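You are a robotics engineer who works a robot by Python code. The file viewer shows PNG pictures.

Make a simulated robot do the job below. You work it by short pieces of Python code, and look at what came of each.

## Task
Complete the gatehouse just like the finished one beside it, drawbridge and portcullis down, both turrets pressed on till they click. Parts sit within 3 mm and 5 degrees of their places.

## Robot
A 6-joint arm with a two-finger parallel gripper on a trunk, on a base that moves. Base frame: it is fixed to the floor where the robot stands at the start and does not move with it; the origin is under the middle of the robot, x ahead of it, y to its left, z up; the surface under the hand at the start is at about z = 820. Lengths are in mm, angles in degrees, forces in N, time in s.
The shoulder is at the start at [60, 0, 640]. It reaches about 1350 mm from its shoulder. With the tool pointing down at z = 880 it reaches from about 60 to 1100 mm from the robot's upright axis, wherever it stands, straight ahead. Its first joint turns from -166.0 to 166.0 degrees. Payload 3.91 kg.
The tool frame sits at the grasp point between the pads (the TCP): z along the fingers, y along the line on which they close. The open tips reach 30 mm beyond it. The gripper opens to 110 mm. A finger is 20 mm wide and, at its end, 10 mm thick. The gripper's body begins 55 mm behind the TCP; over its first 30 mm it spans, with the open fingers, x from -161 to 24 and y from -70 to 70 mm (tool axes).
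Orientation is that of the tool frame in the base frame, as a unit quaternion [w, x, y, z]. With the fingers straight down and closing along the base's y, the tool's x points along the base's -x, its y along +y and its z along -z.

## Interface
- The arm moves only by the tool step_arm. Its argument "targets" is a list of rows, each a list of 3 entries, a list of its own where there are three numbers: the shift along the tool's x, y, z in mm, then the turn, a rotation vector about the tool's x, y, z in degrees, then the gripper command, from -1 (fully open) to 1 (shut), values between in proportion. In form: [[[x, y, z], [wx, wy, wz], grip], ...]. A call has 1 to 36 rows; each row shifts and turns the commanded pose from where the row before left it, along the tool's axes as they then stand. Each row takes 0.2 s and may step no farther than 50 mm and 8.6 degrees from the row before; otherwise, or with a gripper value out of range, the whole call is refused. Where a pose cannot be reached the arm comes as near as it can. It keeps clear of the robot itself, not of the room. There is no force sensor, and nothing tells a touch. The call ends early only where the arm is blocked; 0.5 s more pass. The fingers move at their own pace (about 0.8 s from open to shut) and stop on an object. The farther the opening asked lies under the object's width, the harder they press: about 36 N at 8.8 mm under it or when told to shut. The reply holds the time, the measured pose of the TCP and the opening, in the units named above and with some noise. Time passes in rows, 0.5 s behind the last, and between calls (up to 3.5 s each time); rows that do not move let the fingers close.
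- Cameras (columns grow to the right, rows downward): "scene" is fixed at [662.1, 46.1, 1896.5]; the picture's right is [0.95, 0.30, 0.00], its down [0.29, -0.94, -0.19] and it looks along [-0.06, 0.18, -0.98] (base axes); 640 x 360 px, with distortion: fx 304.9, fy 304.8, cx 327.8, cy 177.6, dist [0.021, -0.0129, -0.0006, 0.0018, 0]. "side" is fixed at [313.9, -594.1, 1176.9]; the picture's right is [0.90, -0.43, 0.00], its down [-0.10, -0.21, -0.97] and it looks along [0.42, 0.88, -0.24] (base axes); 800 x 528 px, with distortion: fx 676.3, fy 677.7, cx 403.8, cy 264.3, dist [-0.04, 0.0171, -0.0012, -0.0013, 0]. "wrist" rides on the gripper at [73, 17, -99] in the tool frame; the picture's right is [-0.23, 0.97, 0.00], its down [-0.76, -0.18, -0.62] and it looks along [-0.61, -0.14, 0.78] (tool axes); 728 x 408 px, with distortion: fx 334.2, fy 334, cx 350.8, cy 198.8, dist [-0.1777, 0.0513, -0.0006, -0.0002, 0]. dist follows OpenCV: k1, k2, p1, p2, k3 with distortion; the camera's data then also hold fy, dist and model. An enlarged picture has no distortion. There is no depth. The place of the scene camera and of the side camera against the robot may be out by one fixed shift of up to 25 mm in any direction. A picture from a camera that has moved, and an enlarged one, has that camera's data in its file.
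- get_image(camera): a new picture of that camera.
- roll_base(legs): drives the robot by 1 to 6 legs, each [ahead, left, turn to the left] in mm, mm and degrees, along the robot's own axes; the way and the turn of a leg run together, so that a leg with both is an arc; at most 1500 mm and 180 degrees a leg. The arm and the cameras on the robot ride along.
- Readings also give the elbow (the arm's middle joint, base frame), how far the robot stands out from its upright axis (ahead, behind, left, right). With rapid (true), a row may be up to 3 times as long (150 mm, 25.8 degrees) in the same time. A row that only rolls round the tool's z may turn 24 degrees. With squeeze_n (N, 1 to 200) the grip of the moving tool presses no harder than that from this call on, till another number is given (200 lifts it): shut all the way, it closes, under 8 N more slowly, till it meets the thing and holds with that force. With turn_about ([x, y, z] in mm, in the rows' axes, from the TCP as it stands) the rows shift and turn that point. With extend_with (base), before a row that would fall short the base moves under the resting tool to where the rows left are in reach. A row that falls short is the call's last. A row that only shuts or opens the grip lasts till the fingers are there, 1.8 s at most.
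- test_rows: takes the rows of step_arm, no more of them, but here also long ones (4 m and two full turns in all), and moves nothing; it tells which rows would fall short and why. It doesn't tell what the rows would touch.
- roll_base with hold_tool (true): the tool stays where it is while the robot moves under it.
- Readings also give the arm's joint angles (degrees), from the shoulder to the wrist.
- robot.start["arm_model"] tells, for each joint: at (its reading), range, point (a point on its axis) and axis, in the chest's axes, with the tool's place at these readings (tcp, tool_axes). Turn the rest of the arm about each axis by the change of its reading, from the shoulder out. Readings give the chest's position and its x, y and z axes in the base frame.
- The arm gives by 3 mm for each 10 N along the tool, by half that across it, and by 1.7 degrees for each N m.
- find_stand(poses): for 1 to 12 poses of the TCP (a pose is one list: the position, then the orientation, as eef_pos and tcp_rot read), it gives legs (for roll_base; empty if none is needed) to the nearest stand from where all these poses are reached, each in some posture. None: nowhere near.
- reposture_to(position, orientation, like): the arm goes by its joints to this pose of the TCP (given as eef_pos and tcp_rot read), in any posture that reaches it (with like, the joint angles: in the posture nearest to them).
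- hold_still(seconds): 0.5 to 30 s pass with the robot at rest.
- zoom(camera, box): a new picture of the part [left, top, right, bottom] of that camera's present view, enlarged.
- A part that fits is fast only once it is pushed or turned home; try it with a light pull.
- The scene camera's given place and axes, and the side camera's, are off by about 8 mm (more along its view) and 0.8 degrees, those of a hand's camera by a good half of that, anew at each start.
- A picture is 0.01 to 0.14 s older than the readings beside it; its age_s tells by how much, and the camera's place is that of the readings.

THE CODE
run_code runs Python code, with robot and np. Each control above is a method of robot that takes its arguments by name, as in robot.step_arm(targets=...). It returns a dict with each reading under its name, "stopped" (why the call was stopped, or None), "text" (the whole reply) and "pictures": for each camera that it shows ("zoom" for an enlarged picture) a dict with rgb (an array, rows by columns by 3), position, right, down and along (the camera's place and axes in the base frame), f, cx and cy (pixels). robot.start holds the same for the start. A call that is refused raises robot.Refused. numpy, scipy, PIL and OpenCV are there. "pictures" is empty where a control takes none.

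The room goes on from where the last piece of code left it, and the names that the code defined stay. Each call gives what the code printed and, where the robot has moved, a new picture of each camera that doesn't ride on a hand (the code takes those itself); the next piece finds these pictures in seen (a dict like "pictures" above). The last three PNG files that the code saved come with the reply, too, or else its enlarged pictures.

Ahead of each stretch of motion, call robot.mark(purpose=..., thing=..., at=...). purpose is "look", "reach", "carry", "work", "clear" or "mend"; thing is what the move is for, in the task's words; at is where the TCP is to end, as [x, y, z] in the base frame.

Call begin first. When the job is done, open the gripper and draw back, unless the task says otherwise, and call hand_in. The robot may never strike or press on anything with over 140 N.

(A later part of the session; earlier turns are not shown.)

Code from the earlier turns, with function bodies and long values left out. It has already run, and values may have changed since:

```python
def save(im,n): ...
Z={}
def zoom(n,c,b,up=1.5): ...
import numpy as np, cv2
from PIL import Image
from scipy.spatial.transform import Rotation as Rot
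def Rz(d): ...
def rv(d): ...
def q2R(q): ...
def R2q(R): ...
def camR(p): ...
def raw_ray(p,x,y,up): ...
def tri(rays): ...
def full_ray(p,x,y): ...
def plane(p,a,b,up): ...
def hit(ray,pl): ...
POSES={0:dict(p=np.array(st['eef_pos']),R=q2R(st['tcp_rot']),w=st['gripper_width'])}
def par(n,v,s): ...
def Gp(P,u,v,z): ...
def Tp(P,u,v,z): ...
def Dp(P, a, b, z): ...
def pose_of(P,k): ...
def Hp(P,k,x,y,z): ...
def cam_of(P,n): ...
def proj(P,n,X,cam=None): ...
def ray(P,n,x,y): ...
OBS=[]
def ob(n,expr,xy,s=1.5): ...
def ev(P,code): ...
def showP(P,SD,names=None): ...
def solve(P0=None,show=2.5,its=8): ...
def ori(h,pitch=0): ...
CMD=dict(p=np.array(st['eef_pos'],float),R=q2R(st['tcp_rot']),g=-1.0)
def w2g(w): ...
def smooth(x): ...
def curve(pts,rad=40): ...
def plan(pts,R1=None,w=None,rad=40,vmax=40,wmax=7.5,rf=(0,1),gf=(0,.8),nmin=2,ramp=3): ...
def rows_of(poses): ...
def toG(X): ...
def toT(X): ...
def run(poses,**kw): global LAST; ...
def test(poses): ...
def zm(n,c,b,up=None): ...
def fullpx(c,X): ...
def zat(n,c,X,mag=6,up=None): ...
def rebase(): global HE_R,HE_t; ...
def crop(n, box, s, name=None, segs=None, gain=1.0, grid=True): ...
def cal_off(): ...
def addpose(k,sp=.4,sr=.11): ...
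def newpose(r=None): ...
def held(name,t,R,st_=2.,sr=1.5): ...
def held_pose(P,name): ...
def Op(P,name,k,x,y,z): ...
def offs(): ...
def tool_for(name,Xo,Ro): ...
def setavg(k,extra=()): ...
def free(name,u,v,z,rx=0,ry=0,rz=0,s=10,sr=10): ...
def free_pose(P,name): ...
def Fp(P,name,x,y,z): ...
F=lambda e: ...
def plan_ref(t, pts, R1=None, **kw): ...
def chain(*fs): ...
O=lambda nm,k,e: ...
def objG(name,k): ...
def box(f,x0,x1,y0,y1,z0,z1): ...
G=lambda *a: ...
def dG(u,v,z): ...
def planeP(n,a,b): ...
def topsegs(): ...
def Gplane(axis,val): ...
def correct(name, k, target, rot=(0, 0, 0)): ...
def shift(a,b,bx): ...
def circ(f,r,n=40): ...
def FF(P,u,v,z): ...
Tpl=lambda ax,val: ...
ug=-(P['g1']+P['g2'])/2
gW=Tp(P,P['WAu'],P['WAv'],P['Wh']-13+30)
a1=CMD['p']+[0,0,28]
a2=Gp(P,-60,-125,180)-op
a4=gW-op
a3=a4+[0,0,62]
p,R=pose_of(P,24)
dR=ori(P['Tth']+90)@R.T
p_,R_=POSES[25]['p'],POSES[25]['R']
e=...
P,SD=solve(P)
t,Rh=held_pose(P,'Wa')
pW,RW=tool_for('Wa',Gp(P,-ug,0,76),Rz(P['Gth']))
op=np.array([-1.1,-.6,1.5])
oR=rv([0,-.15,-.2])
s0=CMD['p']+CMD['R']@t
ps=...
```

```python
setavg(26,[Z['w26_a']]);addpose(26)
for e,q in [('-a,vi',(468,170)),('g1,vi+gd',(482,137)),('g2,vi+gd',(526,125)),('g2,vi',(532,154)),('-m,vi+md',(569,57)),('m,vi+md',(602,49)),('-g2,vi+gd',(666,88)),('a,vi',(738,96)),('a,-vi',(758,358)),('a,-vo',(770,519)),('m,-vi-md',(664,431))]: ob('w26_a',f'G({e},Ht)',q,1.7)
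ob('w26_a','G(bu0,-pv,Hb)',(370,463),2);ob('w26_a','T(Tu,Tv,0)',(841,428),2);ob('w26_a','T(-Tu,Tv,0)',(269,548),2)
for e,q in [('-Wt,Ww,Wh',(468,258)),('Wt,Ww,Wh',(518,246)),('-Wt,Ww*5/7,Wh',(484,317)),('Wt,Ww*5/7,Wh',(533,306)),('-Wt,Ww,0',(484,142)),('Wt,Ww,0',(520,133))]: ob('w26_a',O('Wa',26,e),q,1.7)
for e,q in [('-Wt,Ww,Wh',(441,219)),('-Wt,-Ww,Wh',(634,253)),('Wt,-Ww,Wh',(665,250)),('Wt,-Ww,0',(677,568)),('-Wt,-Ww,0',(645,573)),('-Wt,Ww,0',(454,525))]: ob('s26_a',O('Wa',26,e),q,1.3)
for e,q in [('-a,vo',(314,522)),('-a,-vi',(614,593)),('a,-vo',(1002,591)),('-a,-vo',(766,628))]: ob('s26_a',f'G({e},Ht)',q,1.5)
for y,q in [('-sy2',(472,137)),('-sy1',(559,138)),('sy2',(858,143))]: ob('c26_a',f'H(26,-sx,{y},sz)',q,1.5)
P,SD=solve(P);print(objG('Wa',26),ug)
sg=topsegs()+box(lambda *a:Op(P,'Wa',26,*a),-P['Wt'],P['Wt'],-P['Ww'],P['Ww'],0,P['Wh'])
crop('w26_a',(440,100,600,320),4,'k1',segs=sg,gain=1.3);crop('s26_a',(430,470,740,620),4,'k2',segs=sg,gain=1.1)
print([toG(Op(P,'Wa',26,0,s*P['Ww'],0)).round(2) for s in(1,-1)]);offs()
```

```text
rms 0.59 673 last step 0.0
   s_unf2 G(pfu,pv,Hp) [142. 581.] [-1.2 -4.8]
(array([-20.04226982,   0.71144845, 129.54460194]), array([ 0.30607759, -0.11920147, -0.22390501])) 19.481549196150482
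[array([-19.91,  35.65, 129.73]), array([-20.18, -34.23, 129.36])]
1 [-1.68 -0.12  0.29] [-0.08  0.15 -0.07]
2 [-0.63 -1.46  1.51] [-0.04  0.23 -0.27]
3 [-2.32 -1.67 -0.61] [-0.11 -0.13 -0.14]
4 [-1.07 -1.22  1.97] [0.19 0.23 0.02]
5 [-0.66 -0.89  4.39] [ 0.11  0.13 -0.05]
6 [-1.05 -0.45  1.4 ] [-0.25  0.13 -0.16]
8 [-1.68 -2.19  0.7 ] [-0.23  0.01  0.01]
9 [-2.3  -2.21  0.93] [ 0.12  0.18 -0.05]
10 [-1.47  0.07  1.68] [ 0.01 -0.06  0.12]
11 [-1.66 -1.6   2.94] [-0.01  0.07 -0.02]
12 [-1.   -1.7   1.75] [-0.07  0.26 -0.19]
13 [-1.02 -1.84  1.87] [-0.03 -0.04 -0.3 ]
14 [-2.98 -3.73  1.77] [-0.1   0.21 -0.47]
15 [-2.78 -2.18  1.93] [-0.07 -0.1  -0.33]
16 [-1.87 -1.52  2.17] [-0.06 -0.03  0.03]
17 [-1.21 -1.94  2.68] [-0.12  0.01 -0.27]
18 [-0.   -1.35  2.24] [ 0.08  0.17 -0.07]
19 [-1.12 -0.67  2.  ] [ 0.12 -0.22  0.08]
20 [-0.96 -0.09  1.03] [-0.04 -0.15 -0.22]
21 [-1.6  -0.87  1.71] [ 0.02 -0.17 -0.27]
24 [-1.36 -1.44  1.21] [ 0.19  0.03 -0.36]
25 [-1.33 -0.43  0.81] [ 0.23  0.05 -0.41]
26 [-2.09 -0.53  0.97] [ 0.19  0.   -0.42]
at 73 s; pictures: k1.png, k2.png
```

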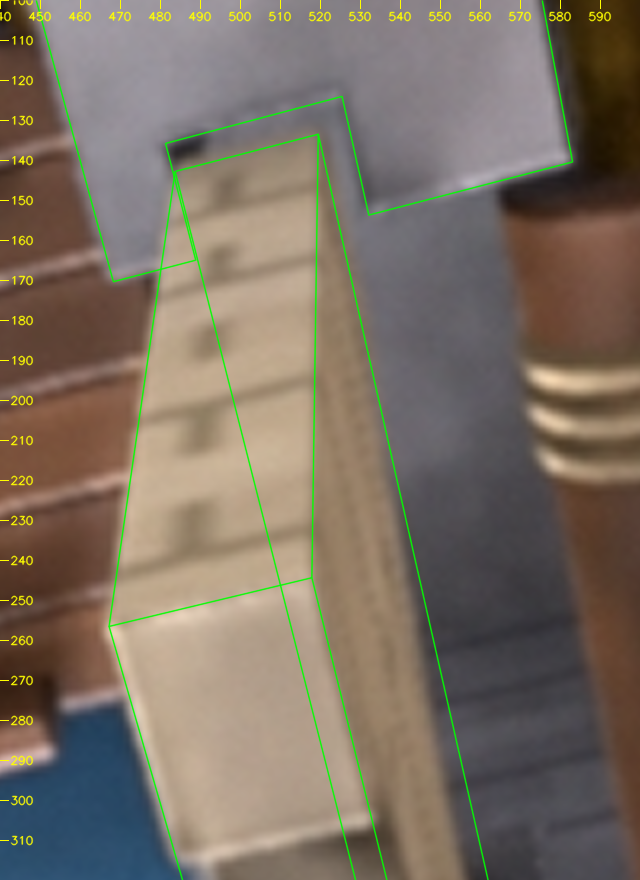

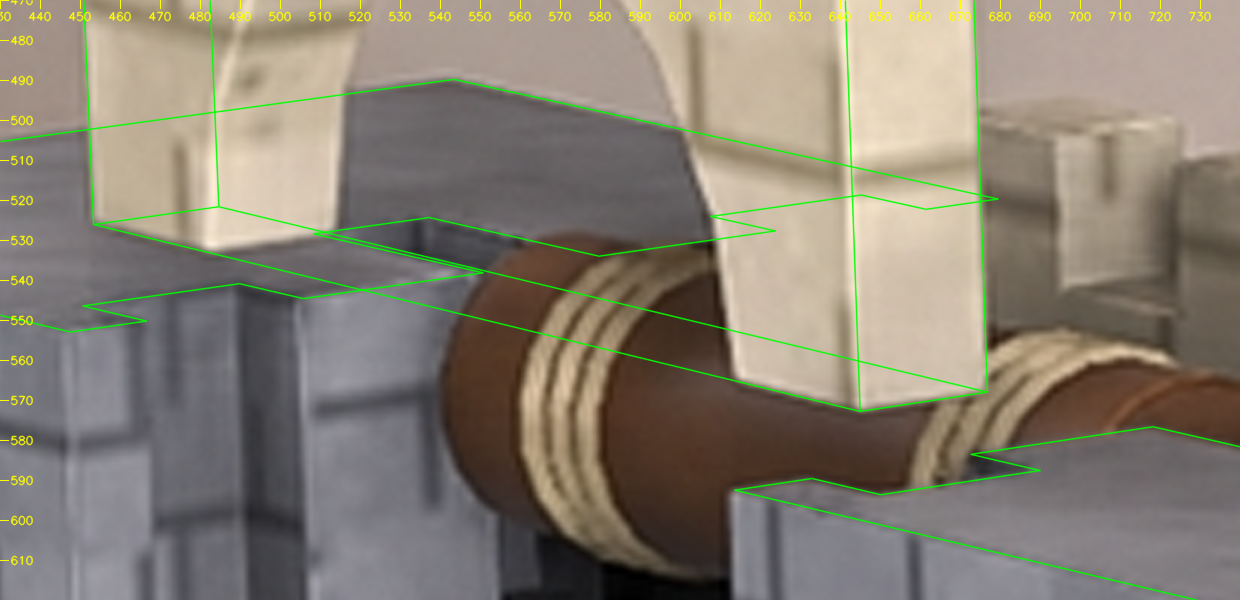

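```python
x,r=objG('Wa',26)
t,X1,R1=correct('Wa',26,[x[0]+.45,x[1]-.25,120.3],rot=r*.3)
ps=plan_ref(t,[X1+[0,0,8.7],X1],R1,rad=.5,vmax=2.5,rf=(0,.3))
run(ps);k=newpose()
zm('w27_a','wrist',[200,10,540,250]);zat('s27_a','side',Gp(P,-10,0,160),6)
print(shift('s26_a','s27_a',(440,200,670,420)),shift('w26_a','w27_a',(480,240,535,320)))
```

```text
t=74.4 rows=6 stopped=None pos=[658.1, 586.1, 1020.1] err=[-0.94 -0.29  0.87] rot err=[ 0.17  0.12 -0.15] width=6.9 joints=[-44.4, 24.2, 0.0, 63.4, 0.2, 91.8, 117.8]
pose 27 mean reading minus command [-1.02  0.41  0.24] [ 0.23  0.09 -0.12] G [-18.4   1.8 199.4]
w27_a (409, 728, 3) 512.3 328.1 324.8
s27_a (525, 800, 3) 4028.2 1001.0 621.3
(array([ 6.7349854, 42.222244 ], dtype=float32), 0.976) (array([ 0.23129883, -0.03703613], dtype=float32), 0.922)
at 74 s; pictures: scene, side, w27_a.png, s27_a.png
```

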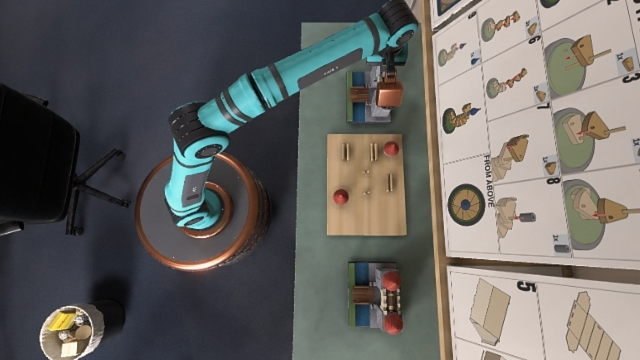

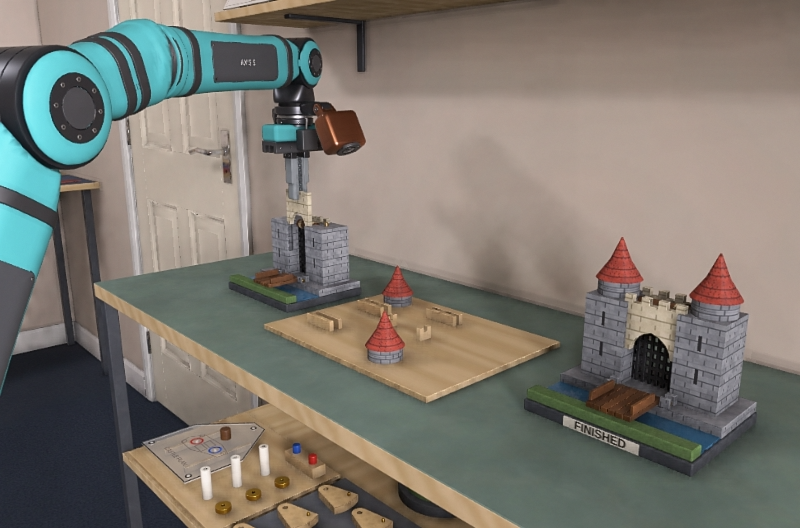

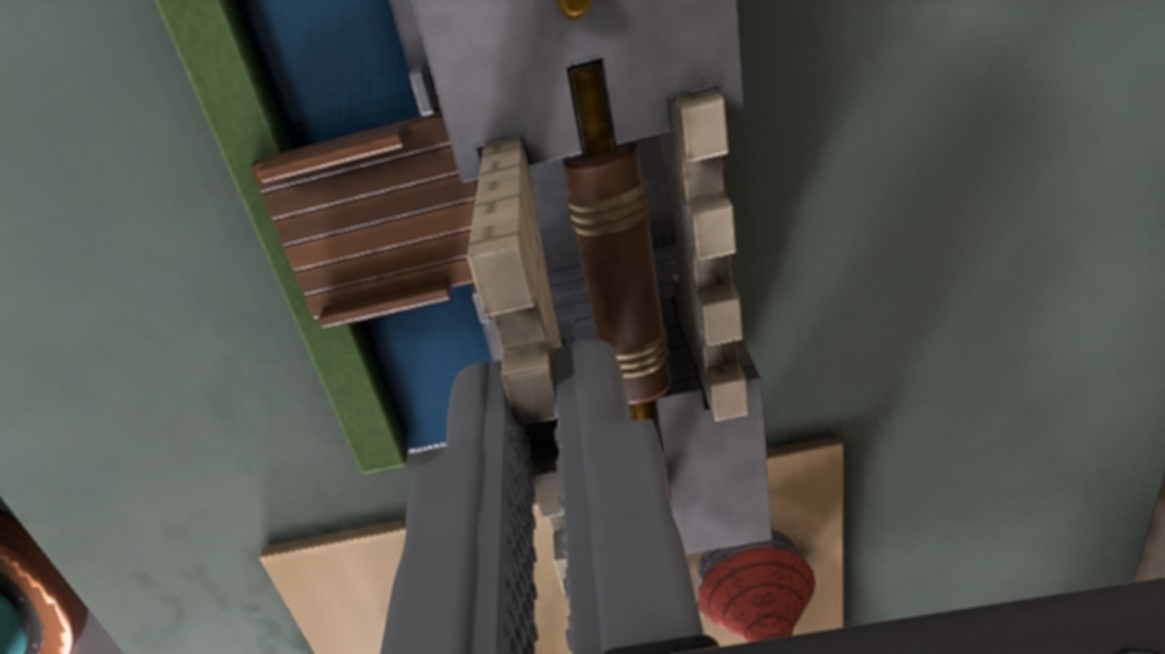

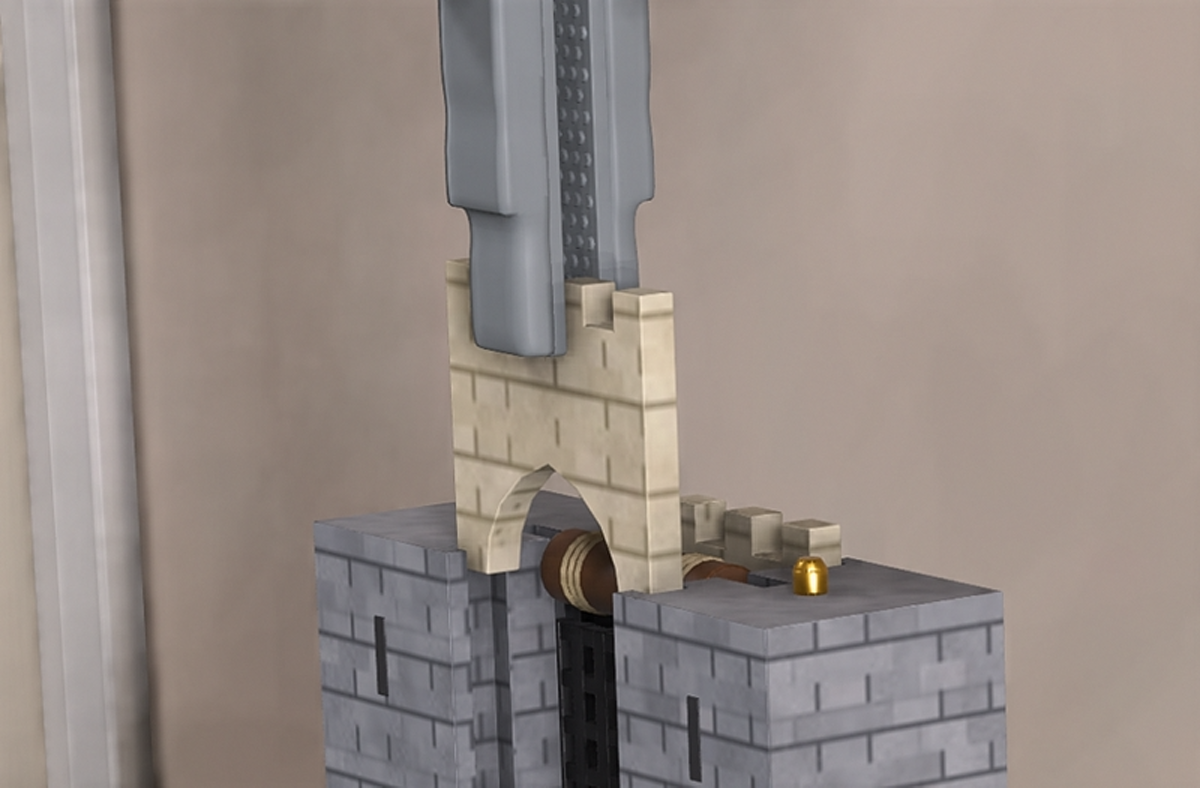

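```python
setavg(27,[Z['w27_a']]);addpose(27)
for e,q in [('-a,vi',(462,183)),('g1,vi+gd',(477,148)),('g2,vi+gd',(522,136)),('g2,vi',(530,166)),('-m,vi+md',(567,67)),('m,vi+md',(602,58)),('-g2,vi+gd',(668,98)),('a,vi',(743,106)),('a,-vi',(762,375)),('a,-vo',(772,539))]: ob('w27_a',f'G({e},Ht)',q,1.7)
ob('w27_a','G(bu0,-pv,Hb)',(363,474),2);ob('w27_a','T(Tu,Tv,0)',(843,442),2);ob('w27_a','T(-Tu,Tv,0)',(260,558),2)
for e,q in [('-Wt,Ww,Wh',(446.5,261)),('-Wt,-Ww,Wh',(641,295)),('Wt,-Ww,Wh',(673,292))]: ob('s27_a',O('Wa',27,e),q,1.3)
P,SD=solve(P);x,r=objG('Wa',27);print(x,r)
t,_=held_pose(P,'Wa');zb=126.3+30-t[2];print('bottom to',zb)
t,X1,R1=correct('Wa',27,[-ug,0.2,zb],rot=r*.5)
ps=plan_ref(t,[X1+[0,0,x[2]-zb-4],X1],R1,rad=3,vmax=9,rf=(0,.3),ramp=4)
run(ps);k=newpose()
zm('w28_a','wrist',[200,10,540,250]);zat('s28_a','side',Gp(P,-10,0,160),6)
```

```text
rms 0.6 689 last step 0.0
   s_unf2 G(pfu,pv,Hp) [142. 581.] [-1.2 -4.8]
   w27_a G(a,vi,Ht) [743. 106.] [0.4 6.4]
[-19.03182394   0.67667763 120.77899632] [0.11473456 0.09687514 0.15210685]
bottom to 76.65909728421482
t=76.5 rows=9 stopped=None pos=[657.2, 585.9, 977.2] err=[-1.46  0.03  2.09] rot err=[-0.11  0.13  0.02] width=6.9 joints=[-44.6, 23.8, 0.0, 68.7, -0.2, 87.2, 117.9]
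pose 28 mean reading minus command [-2.27  0.54  2.02] [-0.13  0.07  0.02] G [-20.1   1.9 157.1]
w28_a (409, 728, 3) 512.3 328.1 324.8
s28_a (525, 800, 3) 4028.2 1001.0 621.3
at 76 s; pictures: scene, side, w28_a.png, s28_a.png
```

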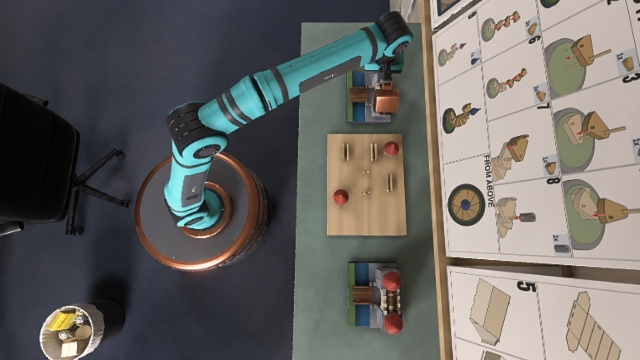

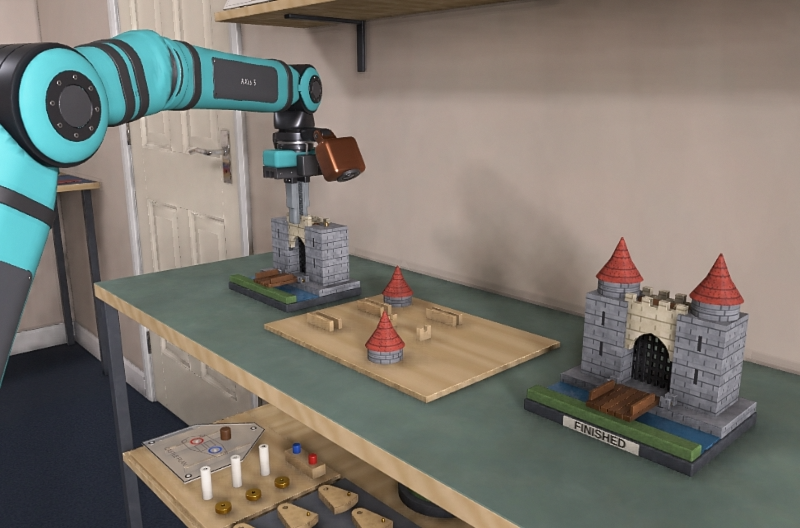

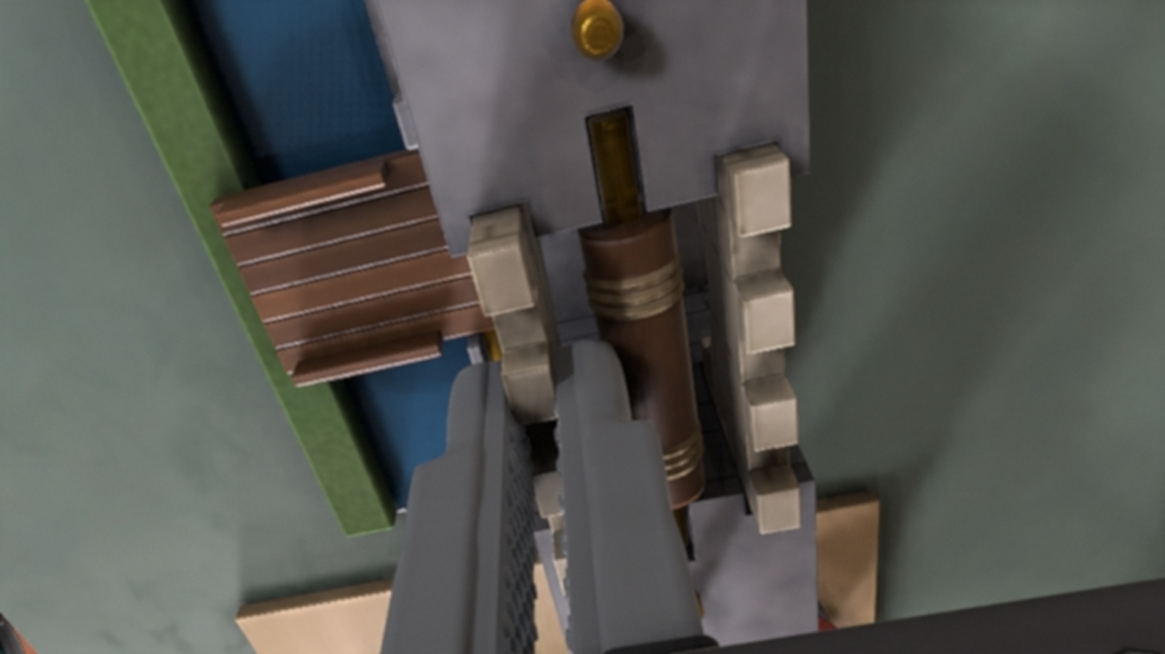

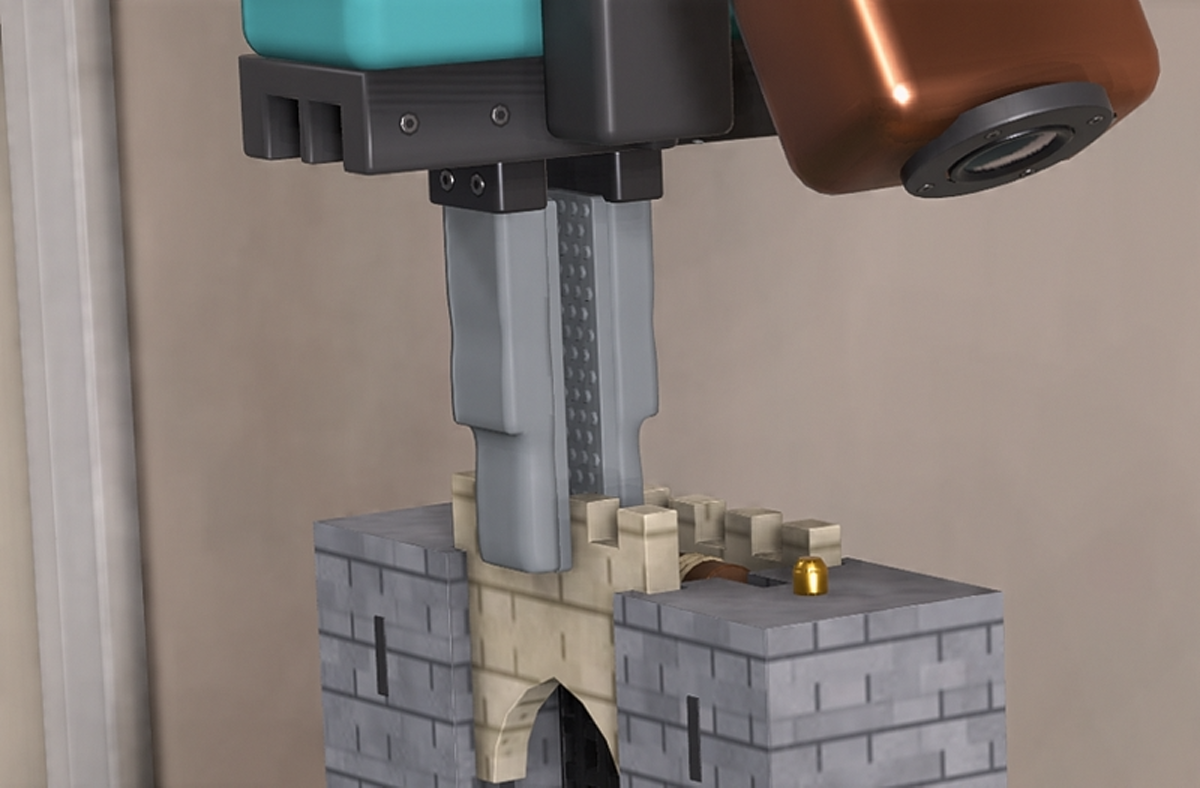

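```python
robot.mark(purpose='clear',thing='front arch wall',at=(CMD['p']+[0,0,25]).round(1).tolist())
run([(CMD['p'],CMD['R'],w2g(11.5))]);k=newpose()
zat('s29_a','side',Gp(P,-10,0,160),6)
sg=topsegs()+box(lambda *a:Gp(P,*a),-ug-P['Wt'],-ug+P['Wt'],-P['Ww'],P['Ww'],P['Ht'],P['gz']+P['Wh'])
crop('s29_a',(420,440,860,640),2.5,'k2',segs=sg,gain=1.1)
zat('s29_t1','side',Tp(P,P['T1u'],P['T1v'],30),6);zat('s29_t2','side',Tp(P,P['T2u'],P['T2v'],30),6)
def tsegs(f,rb=22.3,rr=26.2,hr=17):
    return [circ(lambda a,b:f(a,b,0),rb),circ(lambda a,b:f(a,b,hr),rr),[f(0,0,0),f(0,0,P['Tuh'])]]
a=crop('s29_t1',(380,130,820,660),1.5,segs=tsegs(lambda a,b,z:Tp(P,P['T1u']+a,P['T1v']+b,z)))
b=crop('s29_t2',(380,130,820,660),1.5,segs=tsegs(lambda a,b,z:Tp(P,P['T2u']+a,P['T2v']+b,z)))
save(np.hstack([a,b]),'k1.png')
zat('s29_f','side',FF(P,0,0,150),3.6)
crop('s29_f',(0,0,1200,788),1,'k3',segs=tsegs(lambda a,b,z:FF(P,a,57.3+b,P['Ht']+z))+tsegs(lambda a,b,z:FF(P,a,-57.3+b,P['Ht']+z)))
save(np.array(Image.open('k2.png')),'k2.png')
```

```text
t=77.0 rows=1 stopped=None pos=[657.4, 585.6, 976.9] err=[-1.26 -0.27  1.79] rot err=[-0.11  0.13  0.02] width=11.7 joints=[-44.5, 23.8, 0.0, 68.6, -0.2, 87.3, 117.9]
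pose 29 mean reading minus command [-2.09  0.22  1.73] [-0.15  0.1   0.03] G [-20.1   1.5 156.8]
s29_a (525, 800, 3) 4028.2 1001.0 621.3
s29_t1 (525, 800, 3) 4029.4 512.1 -164.9
s29_t2 (525, 800, 3) 4037.0 437.3 132.9
s29_f (525, 800, 3) 2385.8 -535.1 200.0
at 77 s; pictures: scene, side, s29_f.png, k3.png, k2.png
```

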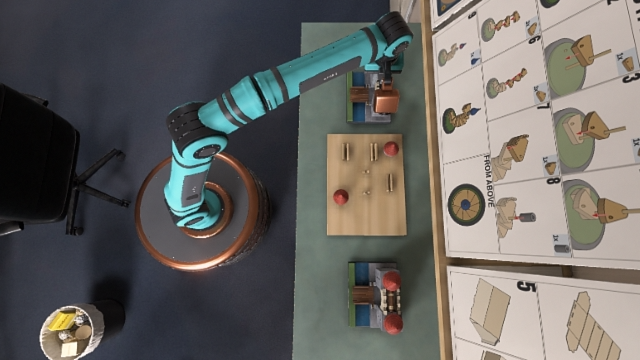

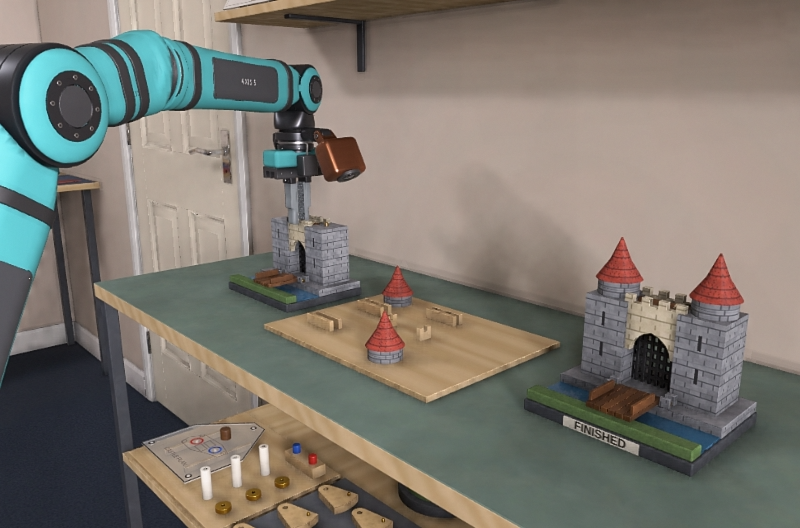

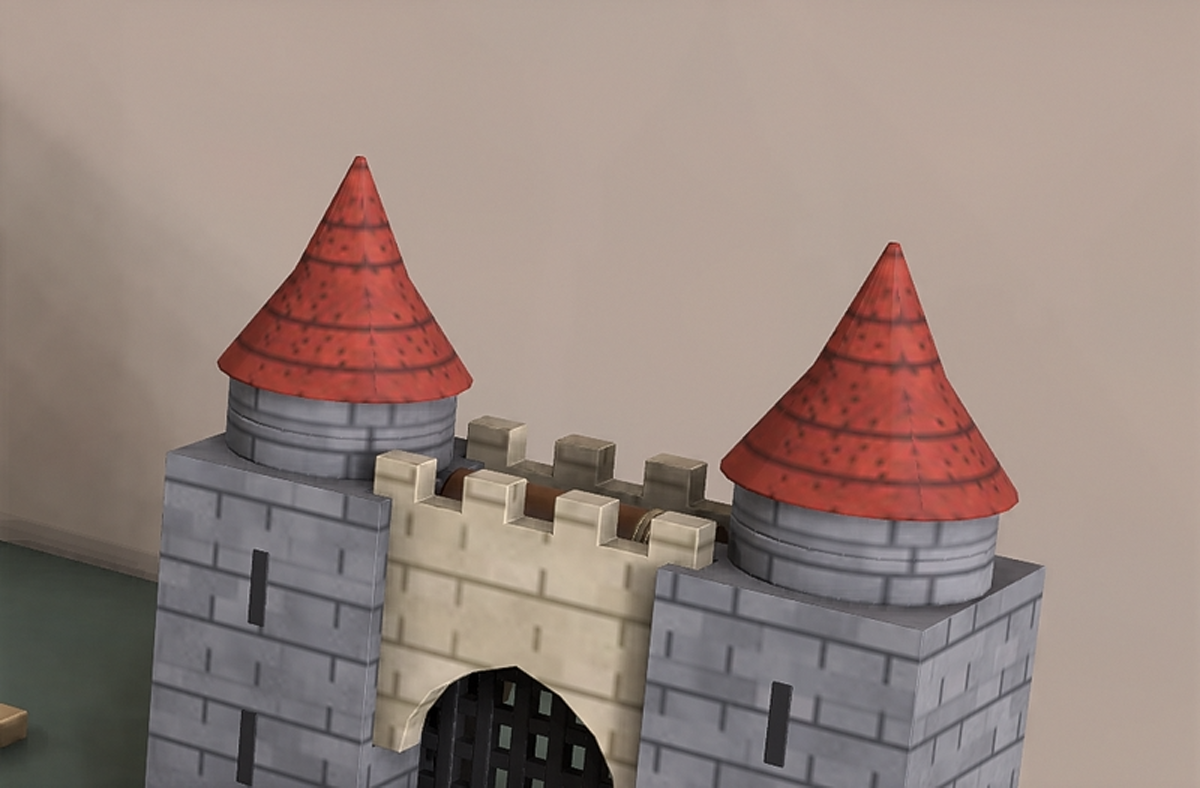

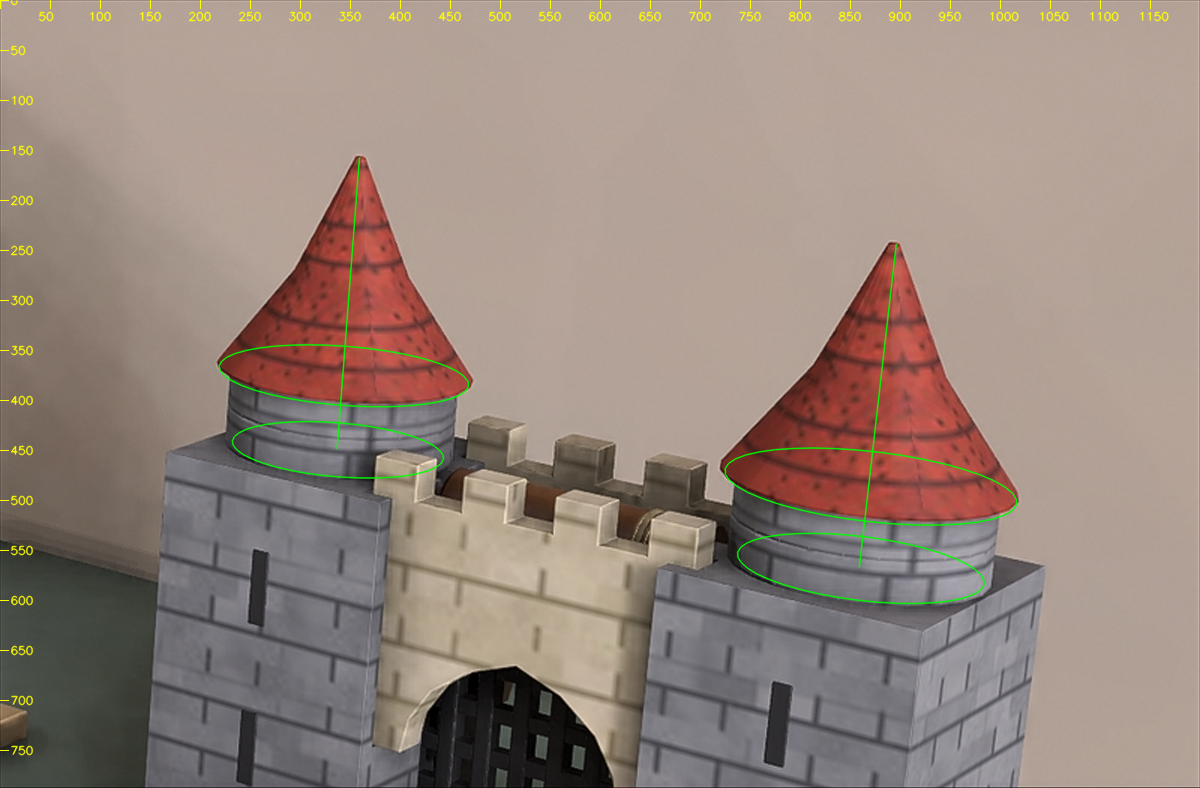

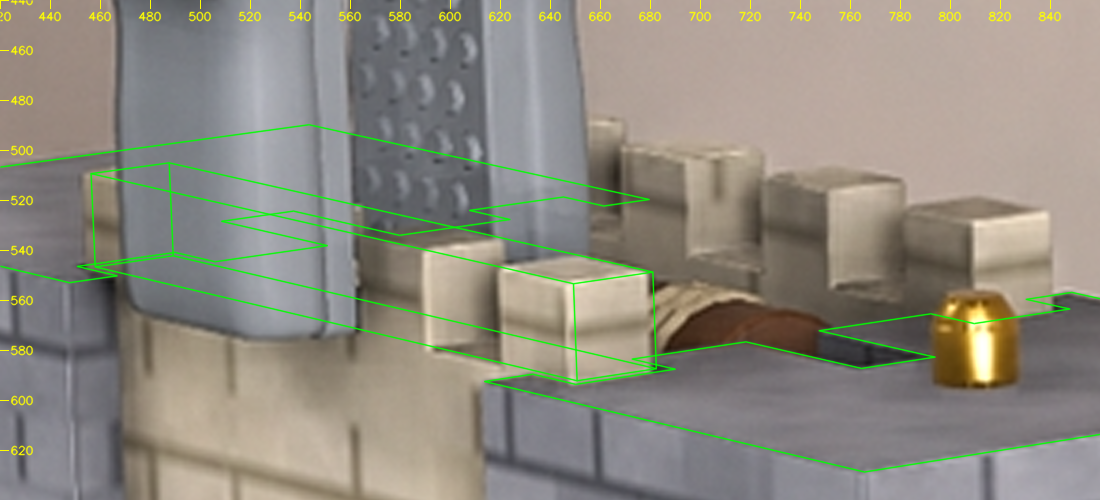

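View /workdir/runs/start0/k1.png

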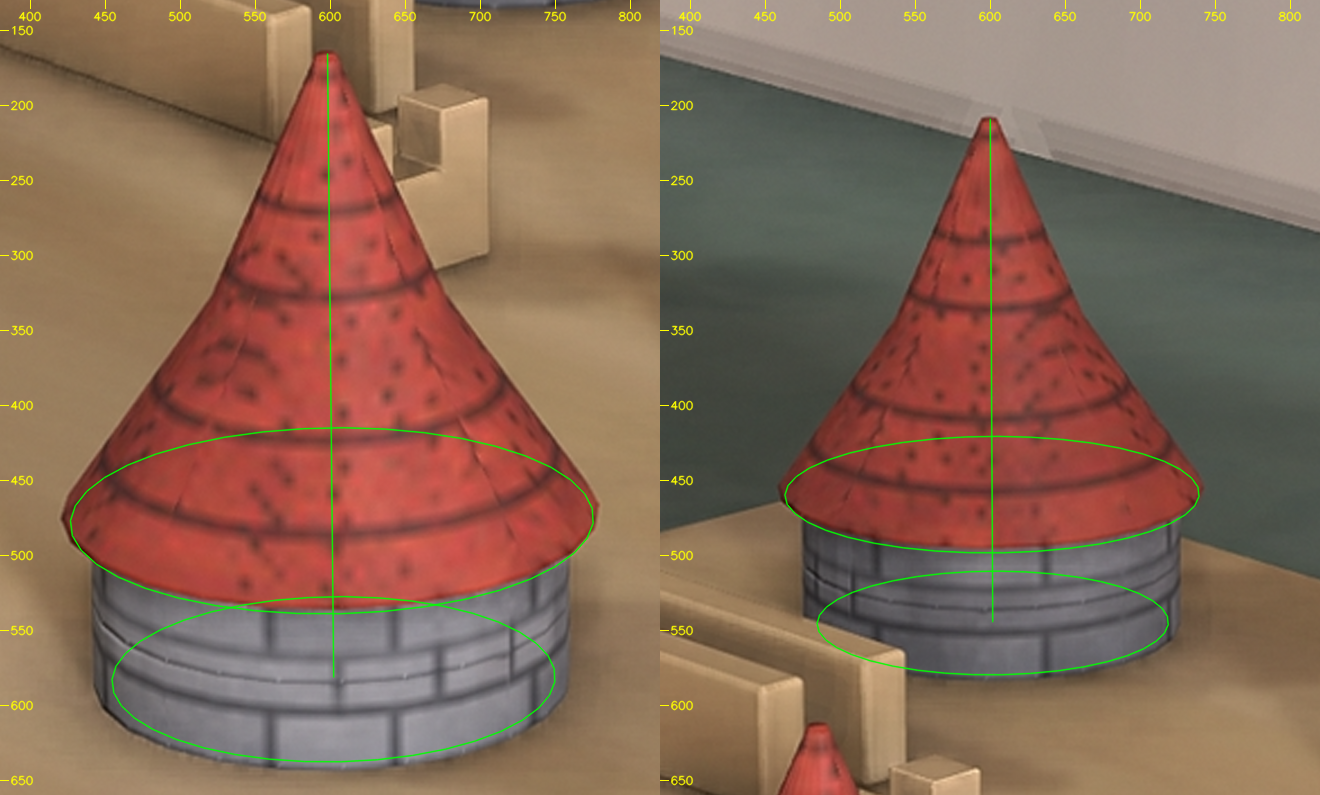

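```python
OBS[:]=[o for o in OBS if not(o[0]=='w27_a' and o[1]=='G(a,vi,Ht)')]
gT=Tp(P,P['T2u'],P['T2v'],4.5+30)
op=np.array([-1.3,-1.2,1.7]);oR=rv([.03,0,-.15])
a1=CMD['p']+[0,0,28];a2=Gp(P,24,-135,180)-op;a4=gT-op;a3=a4+[0,0,112]
ps=plan([a1,a2,a3,a4],oR.T@ori(P['Tth']+90),w=66,rad=[14,40,45],vmax=30,ramp=5,gf=(.12,.6))
print(np.array([np.r_[toG(p+op+R@[0,0,30]),55*(1-g)] for p,R,g in ps]).round())
robot.mark(purpose='reach',thing='left turret',at=gT.round(1).tolist())
run(ps);k=newpose()
zm('w30_a','wrist',[170,10,570,280]);zat('s30_a','side',gT+[0,0,15],5);zat('c30_a','scene',Gp(P,0,0,100),6)
```

```text
[[ -20.   -0.  131.   12.]
 [ -20.   -0.  141.   12.]
 [ -17.   -8.  154.   12.]
 [ -10.  -29.  154.   15.]
 [  -2.  -55.  153.   25.]
 [   7.  -83.  152.   35.]
 [  16. -112.  150.   45.]
 [  25. -140.  146.   55.]
 [  32. -168.  137.   65.]
 [  37. -191.  120.   66.]
 [  40. -201.   92.   66.]
 [  40. -201.   64.   66.]
 [  40. -201.   42.   66.]
 [  40. -201.   26.   66.]
 [  40. -201.   16.   66.]
 [  40. -201.   12.   66.]]
t=80.6 rows=16 stopped=None pos=[771.7, 407.9, 861.4] err=[-1.79 -2.19  0.98] rot err=[ 0.23  0.28 -0.31] width=65.8 joints=[-29.8, 23.1, 0.0, 81.7, 0.3, 75.0, 102.9]
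pose 30 mean reading minus command [-1.98 -1.95  1.48] [ 0.21  0.2  -0.27] G [  38.9 -202.    41.8]
w30_a (409, 728, 3) 448.3 331.4 288.9
s30_a (525, 800, 3) 3351.0 428.5 209.3
c30_a (358, 640, 3) 1825.5 -5.4 731.5
at 81 s; pictures: scene, side, w30_a.png, s30_a.png, c30_a.png
```

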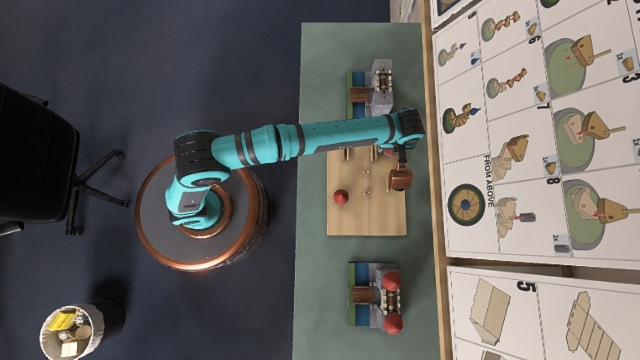

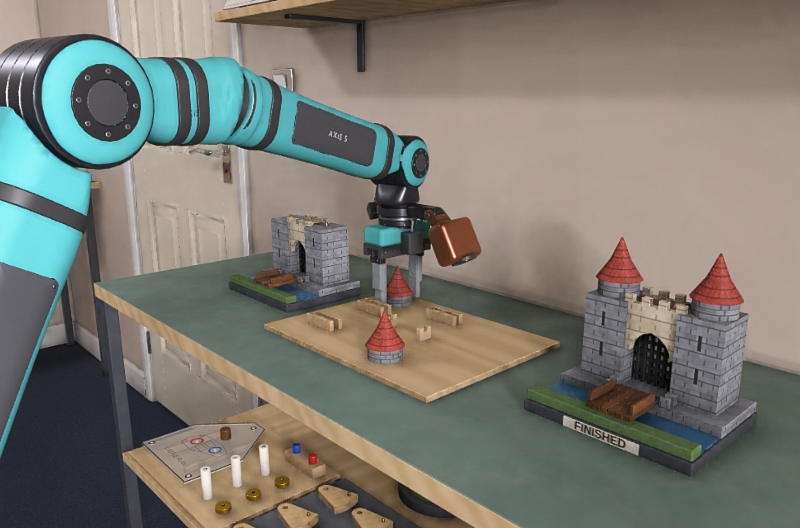

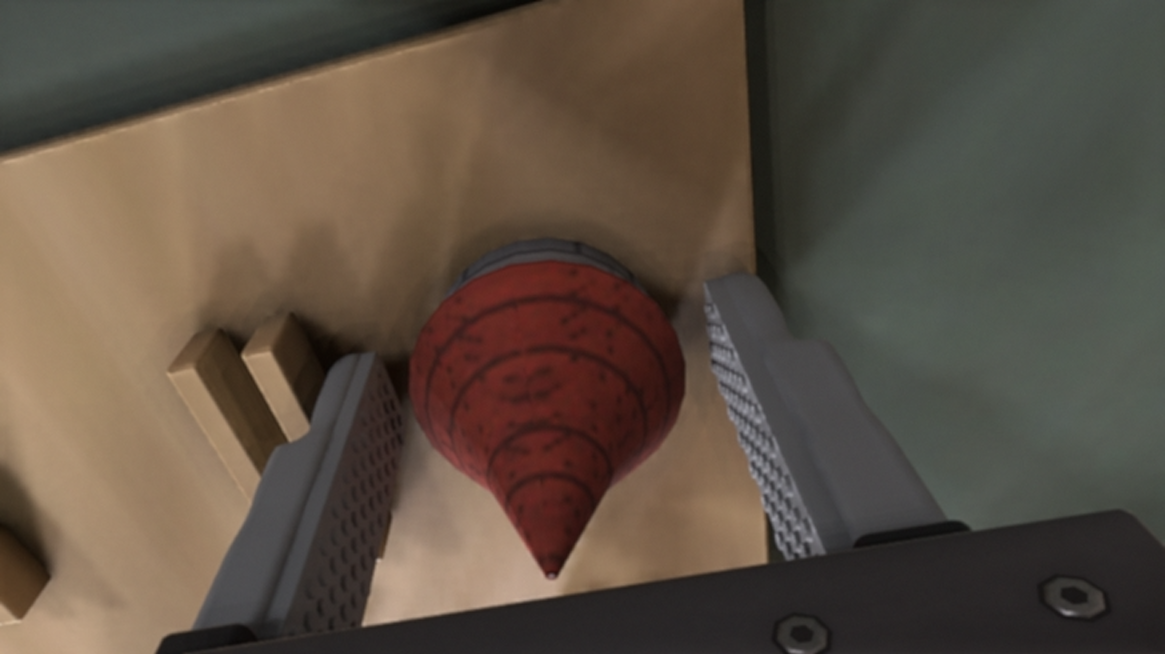

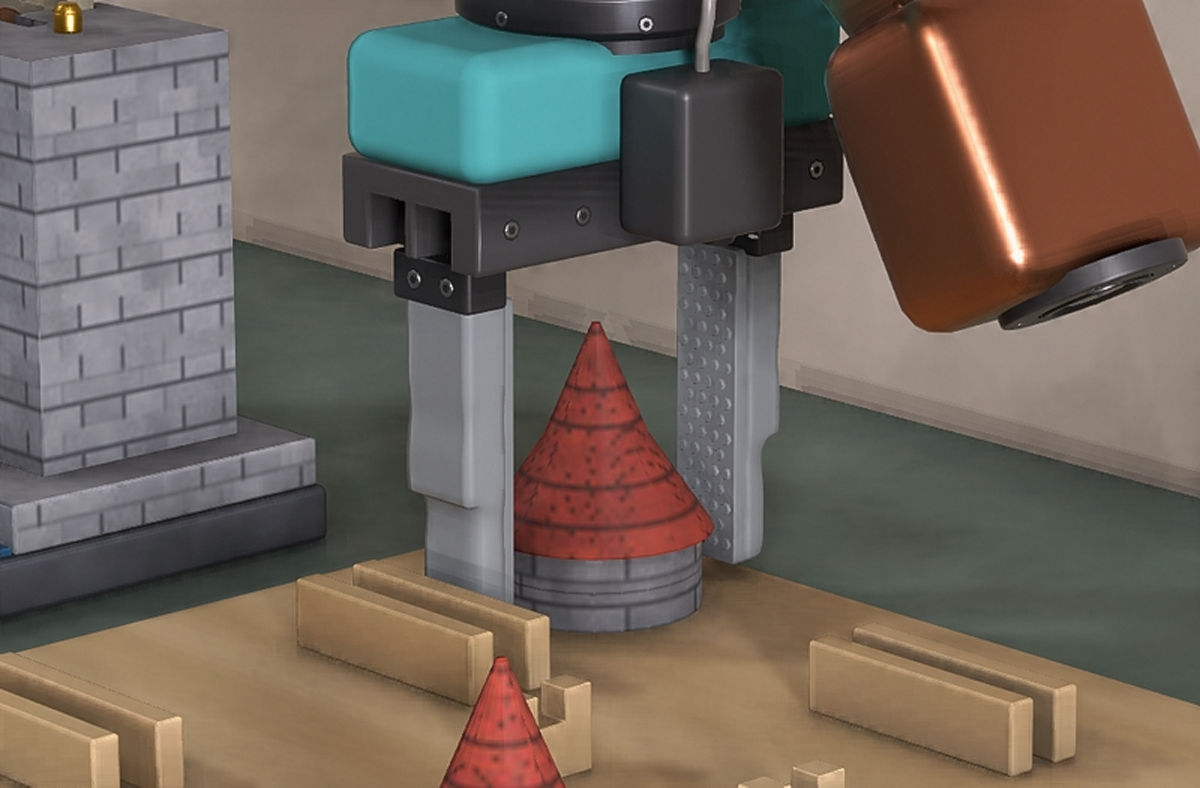

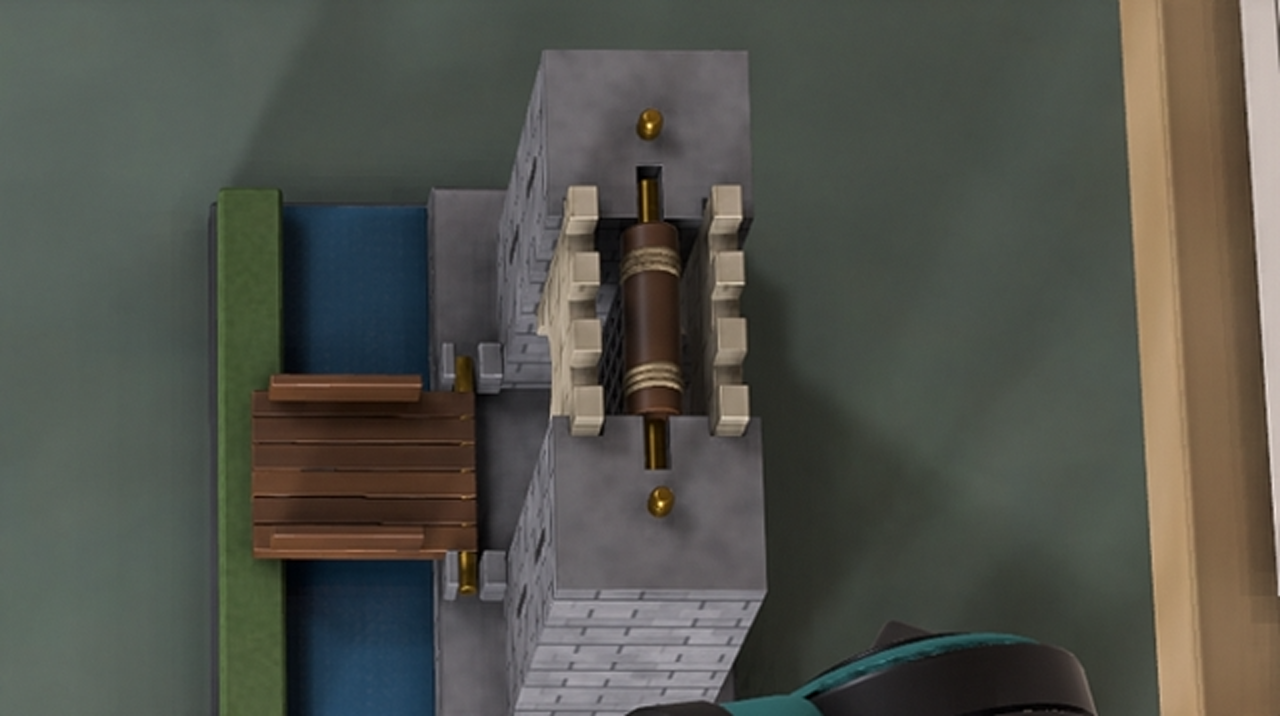

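```python
run([(CMD['p'],CMD['R'],1.0)]);k=newpose()
zm('w31_a','wrist',[170,10,570,280]);zat('s31_a','side',gT+[0,0,15],5)
```

```text
t=81.8 rows=1 stopped=None pos=[771.1, 408.0, 862.4] err=[-2.39 -2.09  1.98] rot err=[ 0.1   0.09 -0.31] width=52.3 joints=[-29.8, 23.1, 0.0, 81.8, 0.1, 74.9, 103.0]
pose 31 mean reading minus command [-2.24 -1.89  1.9 ] [ 0.11  0.09 -0.27] G [  38.7 -201.8   42.2]
w31_a (409, 728, 3) 448.3 331.4 288.9
s31_a (525, 800, 3) 3351.0 428.5 209.3
at 82 s; pictures: scene, side, w31_a.png, s31_a.png
```

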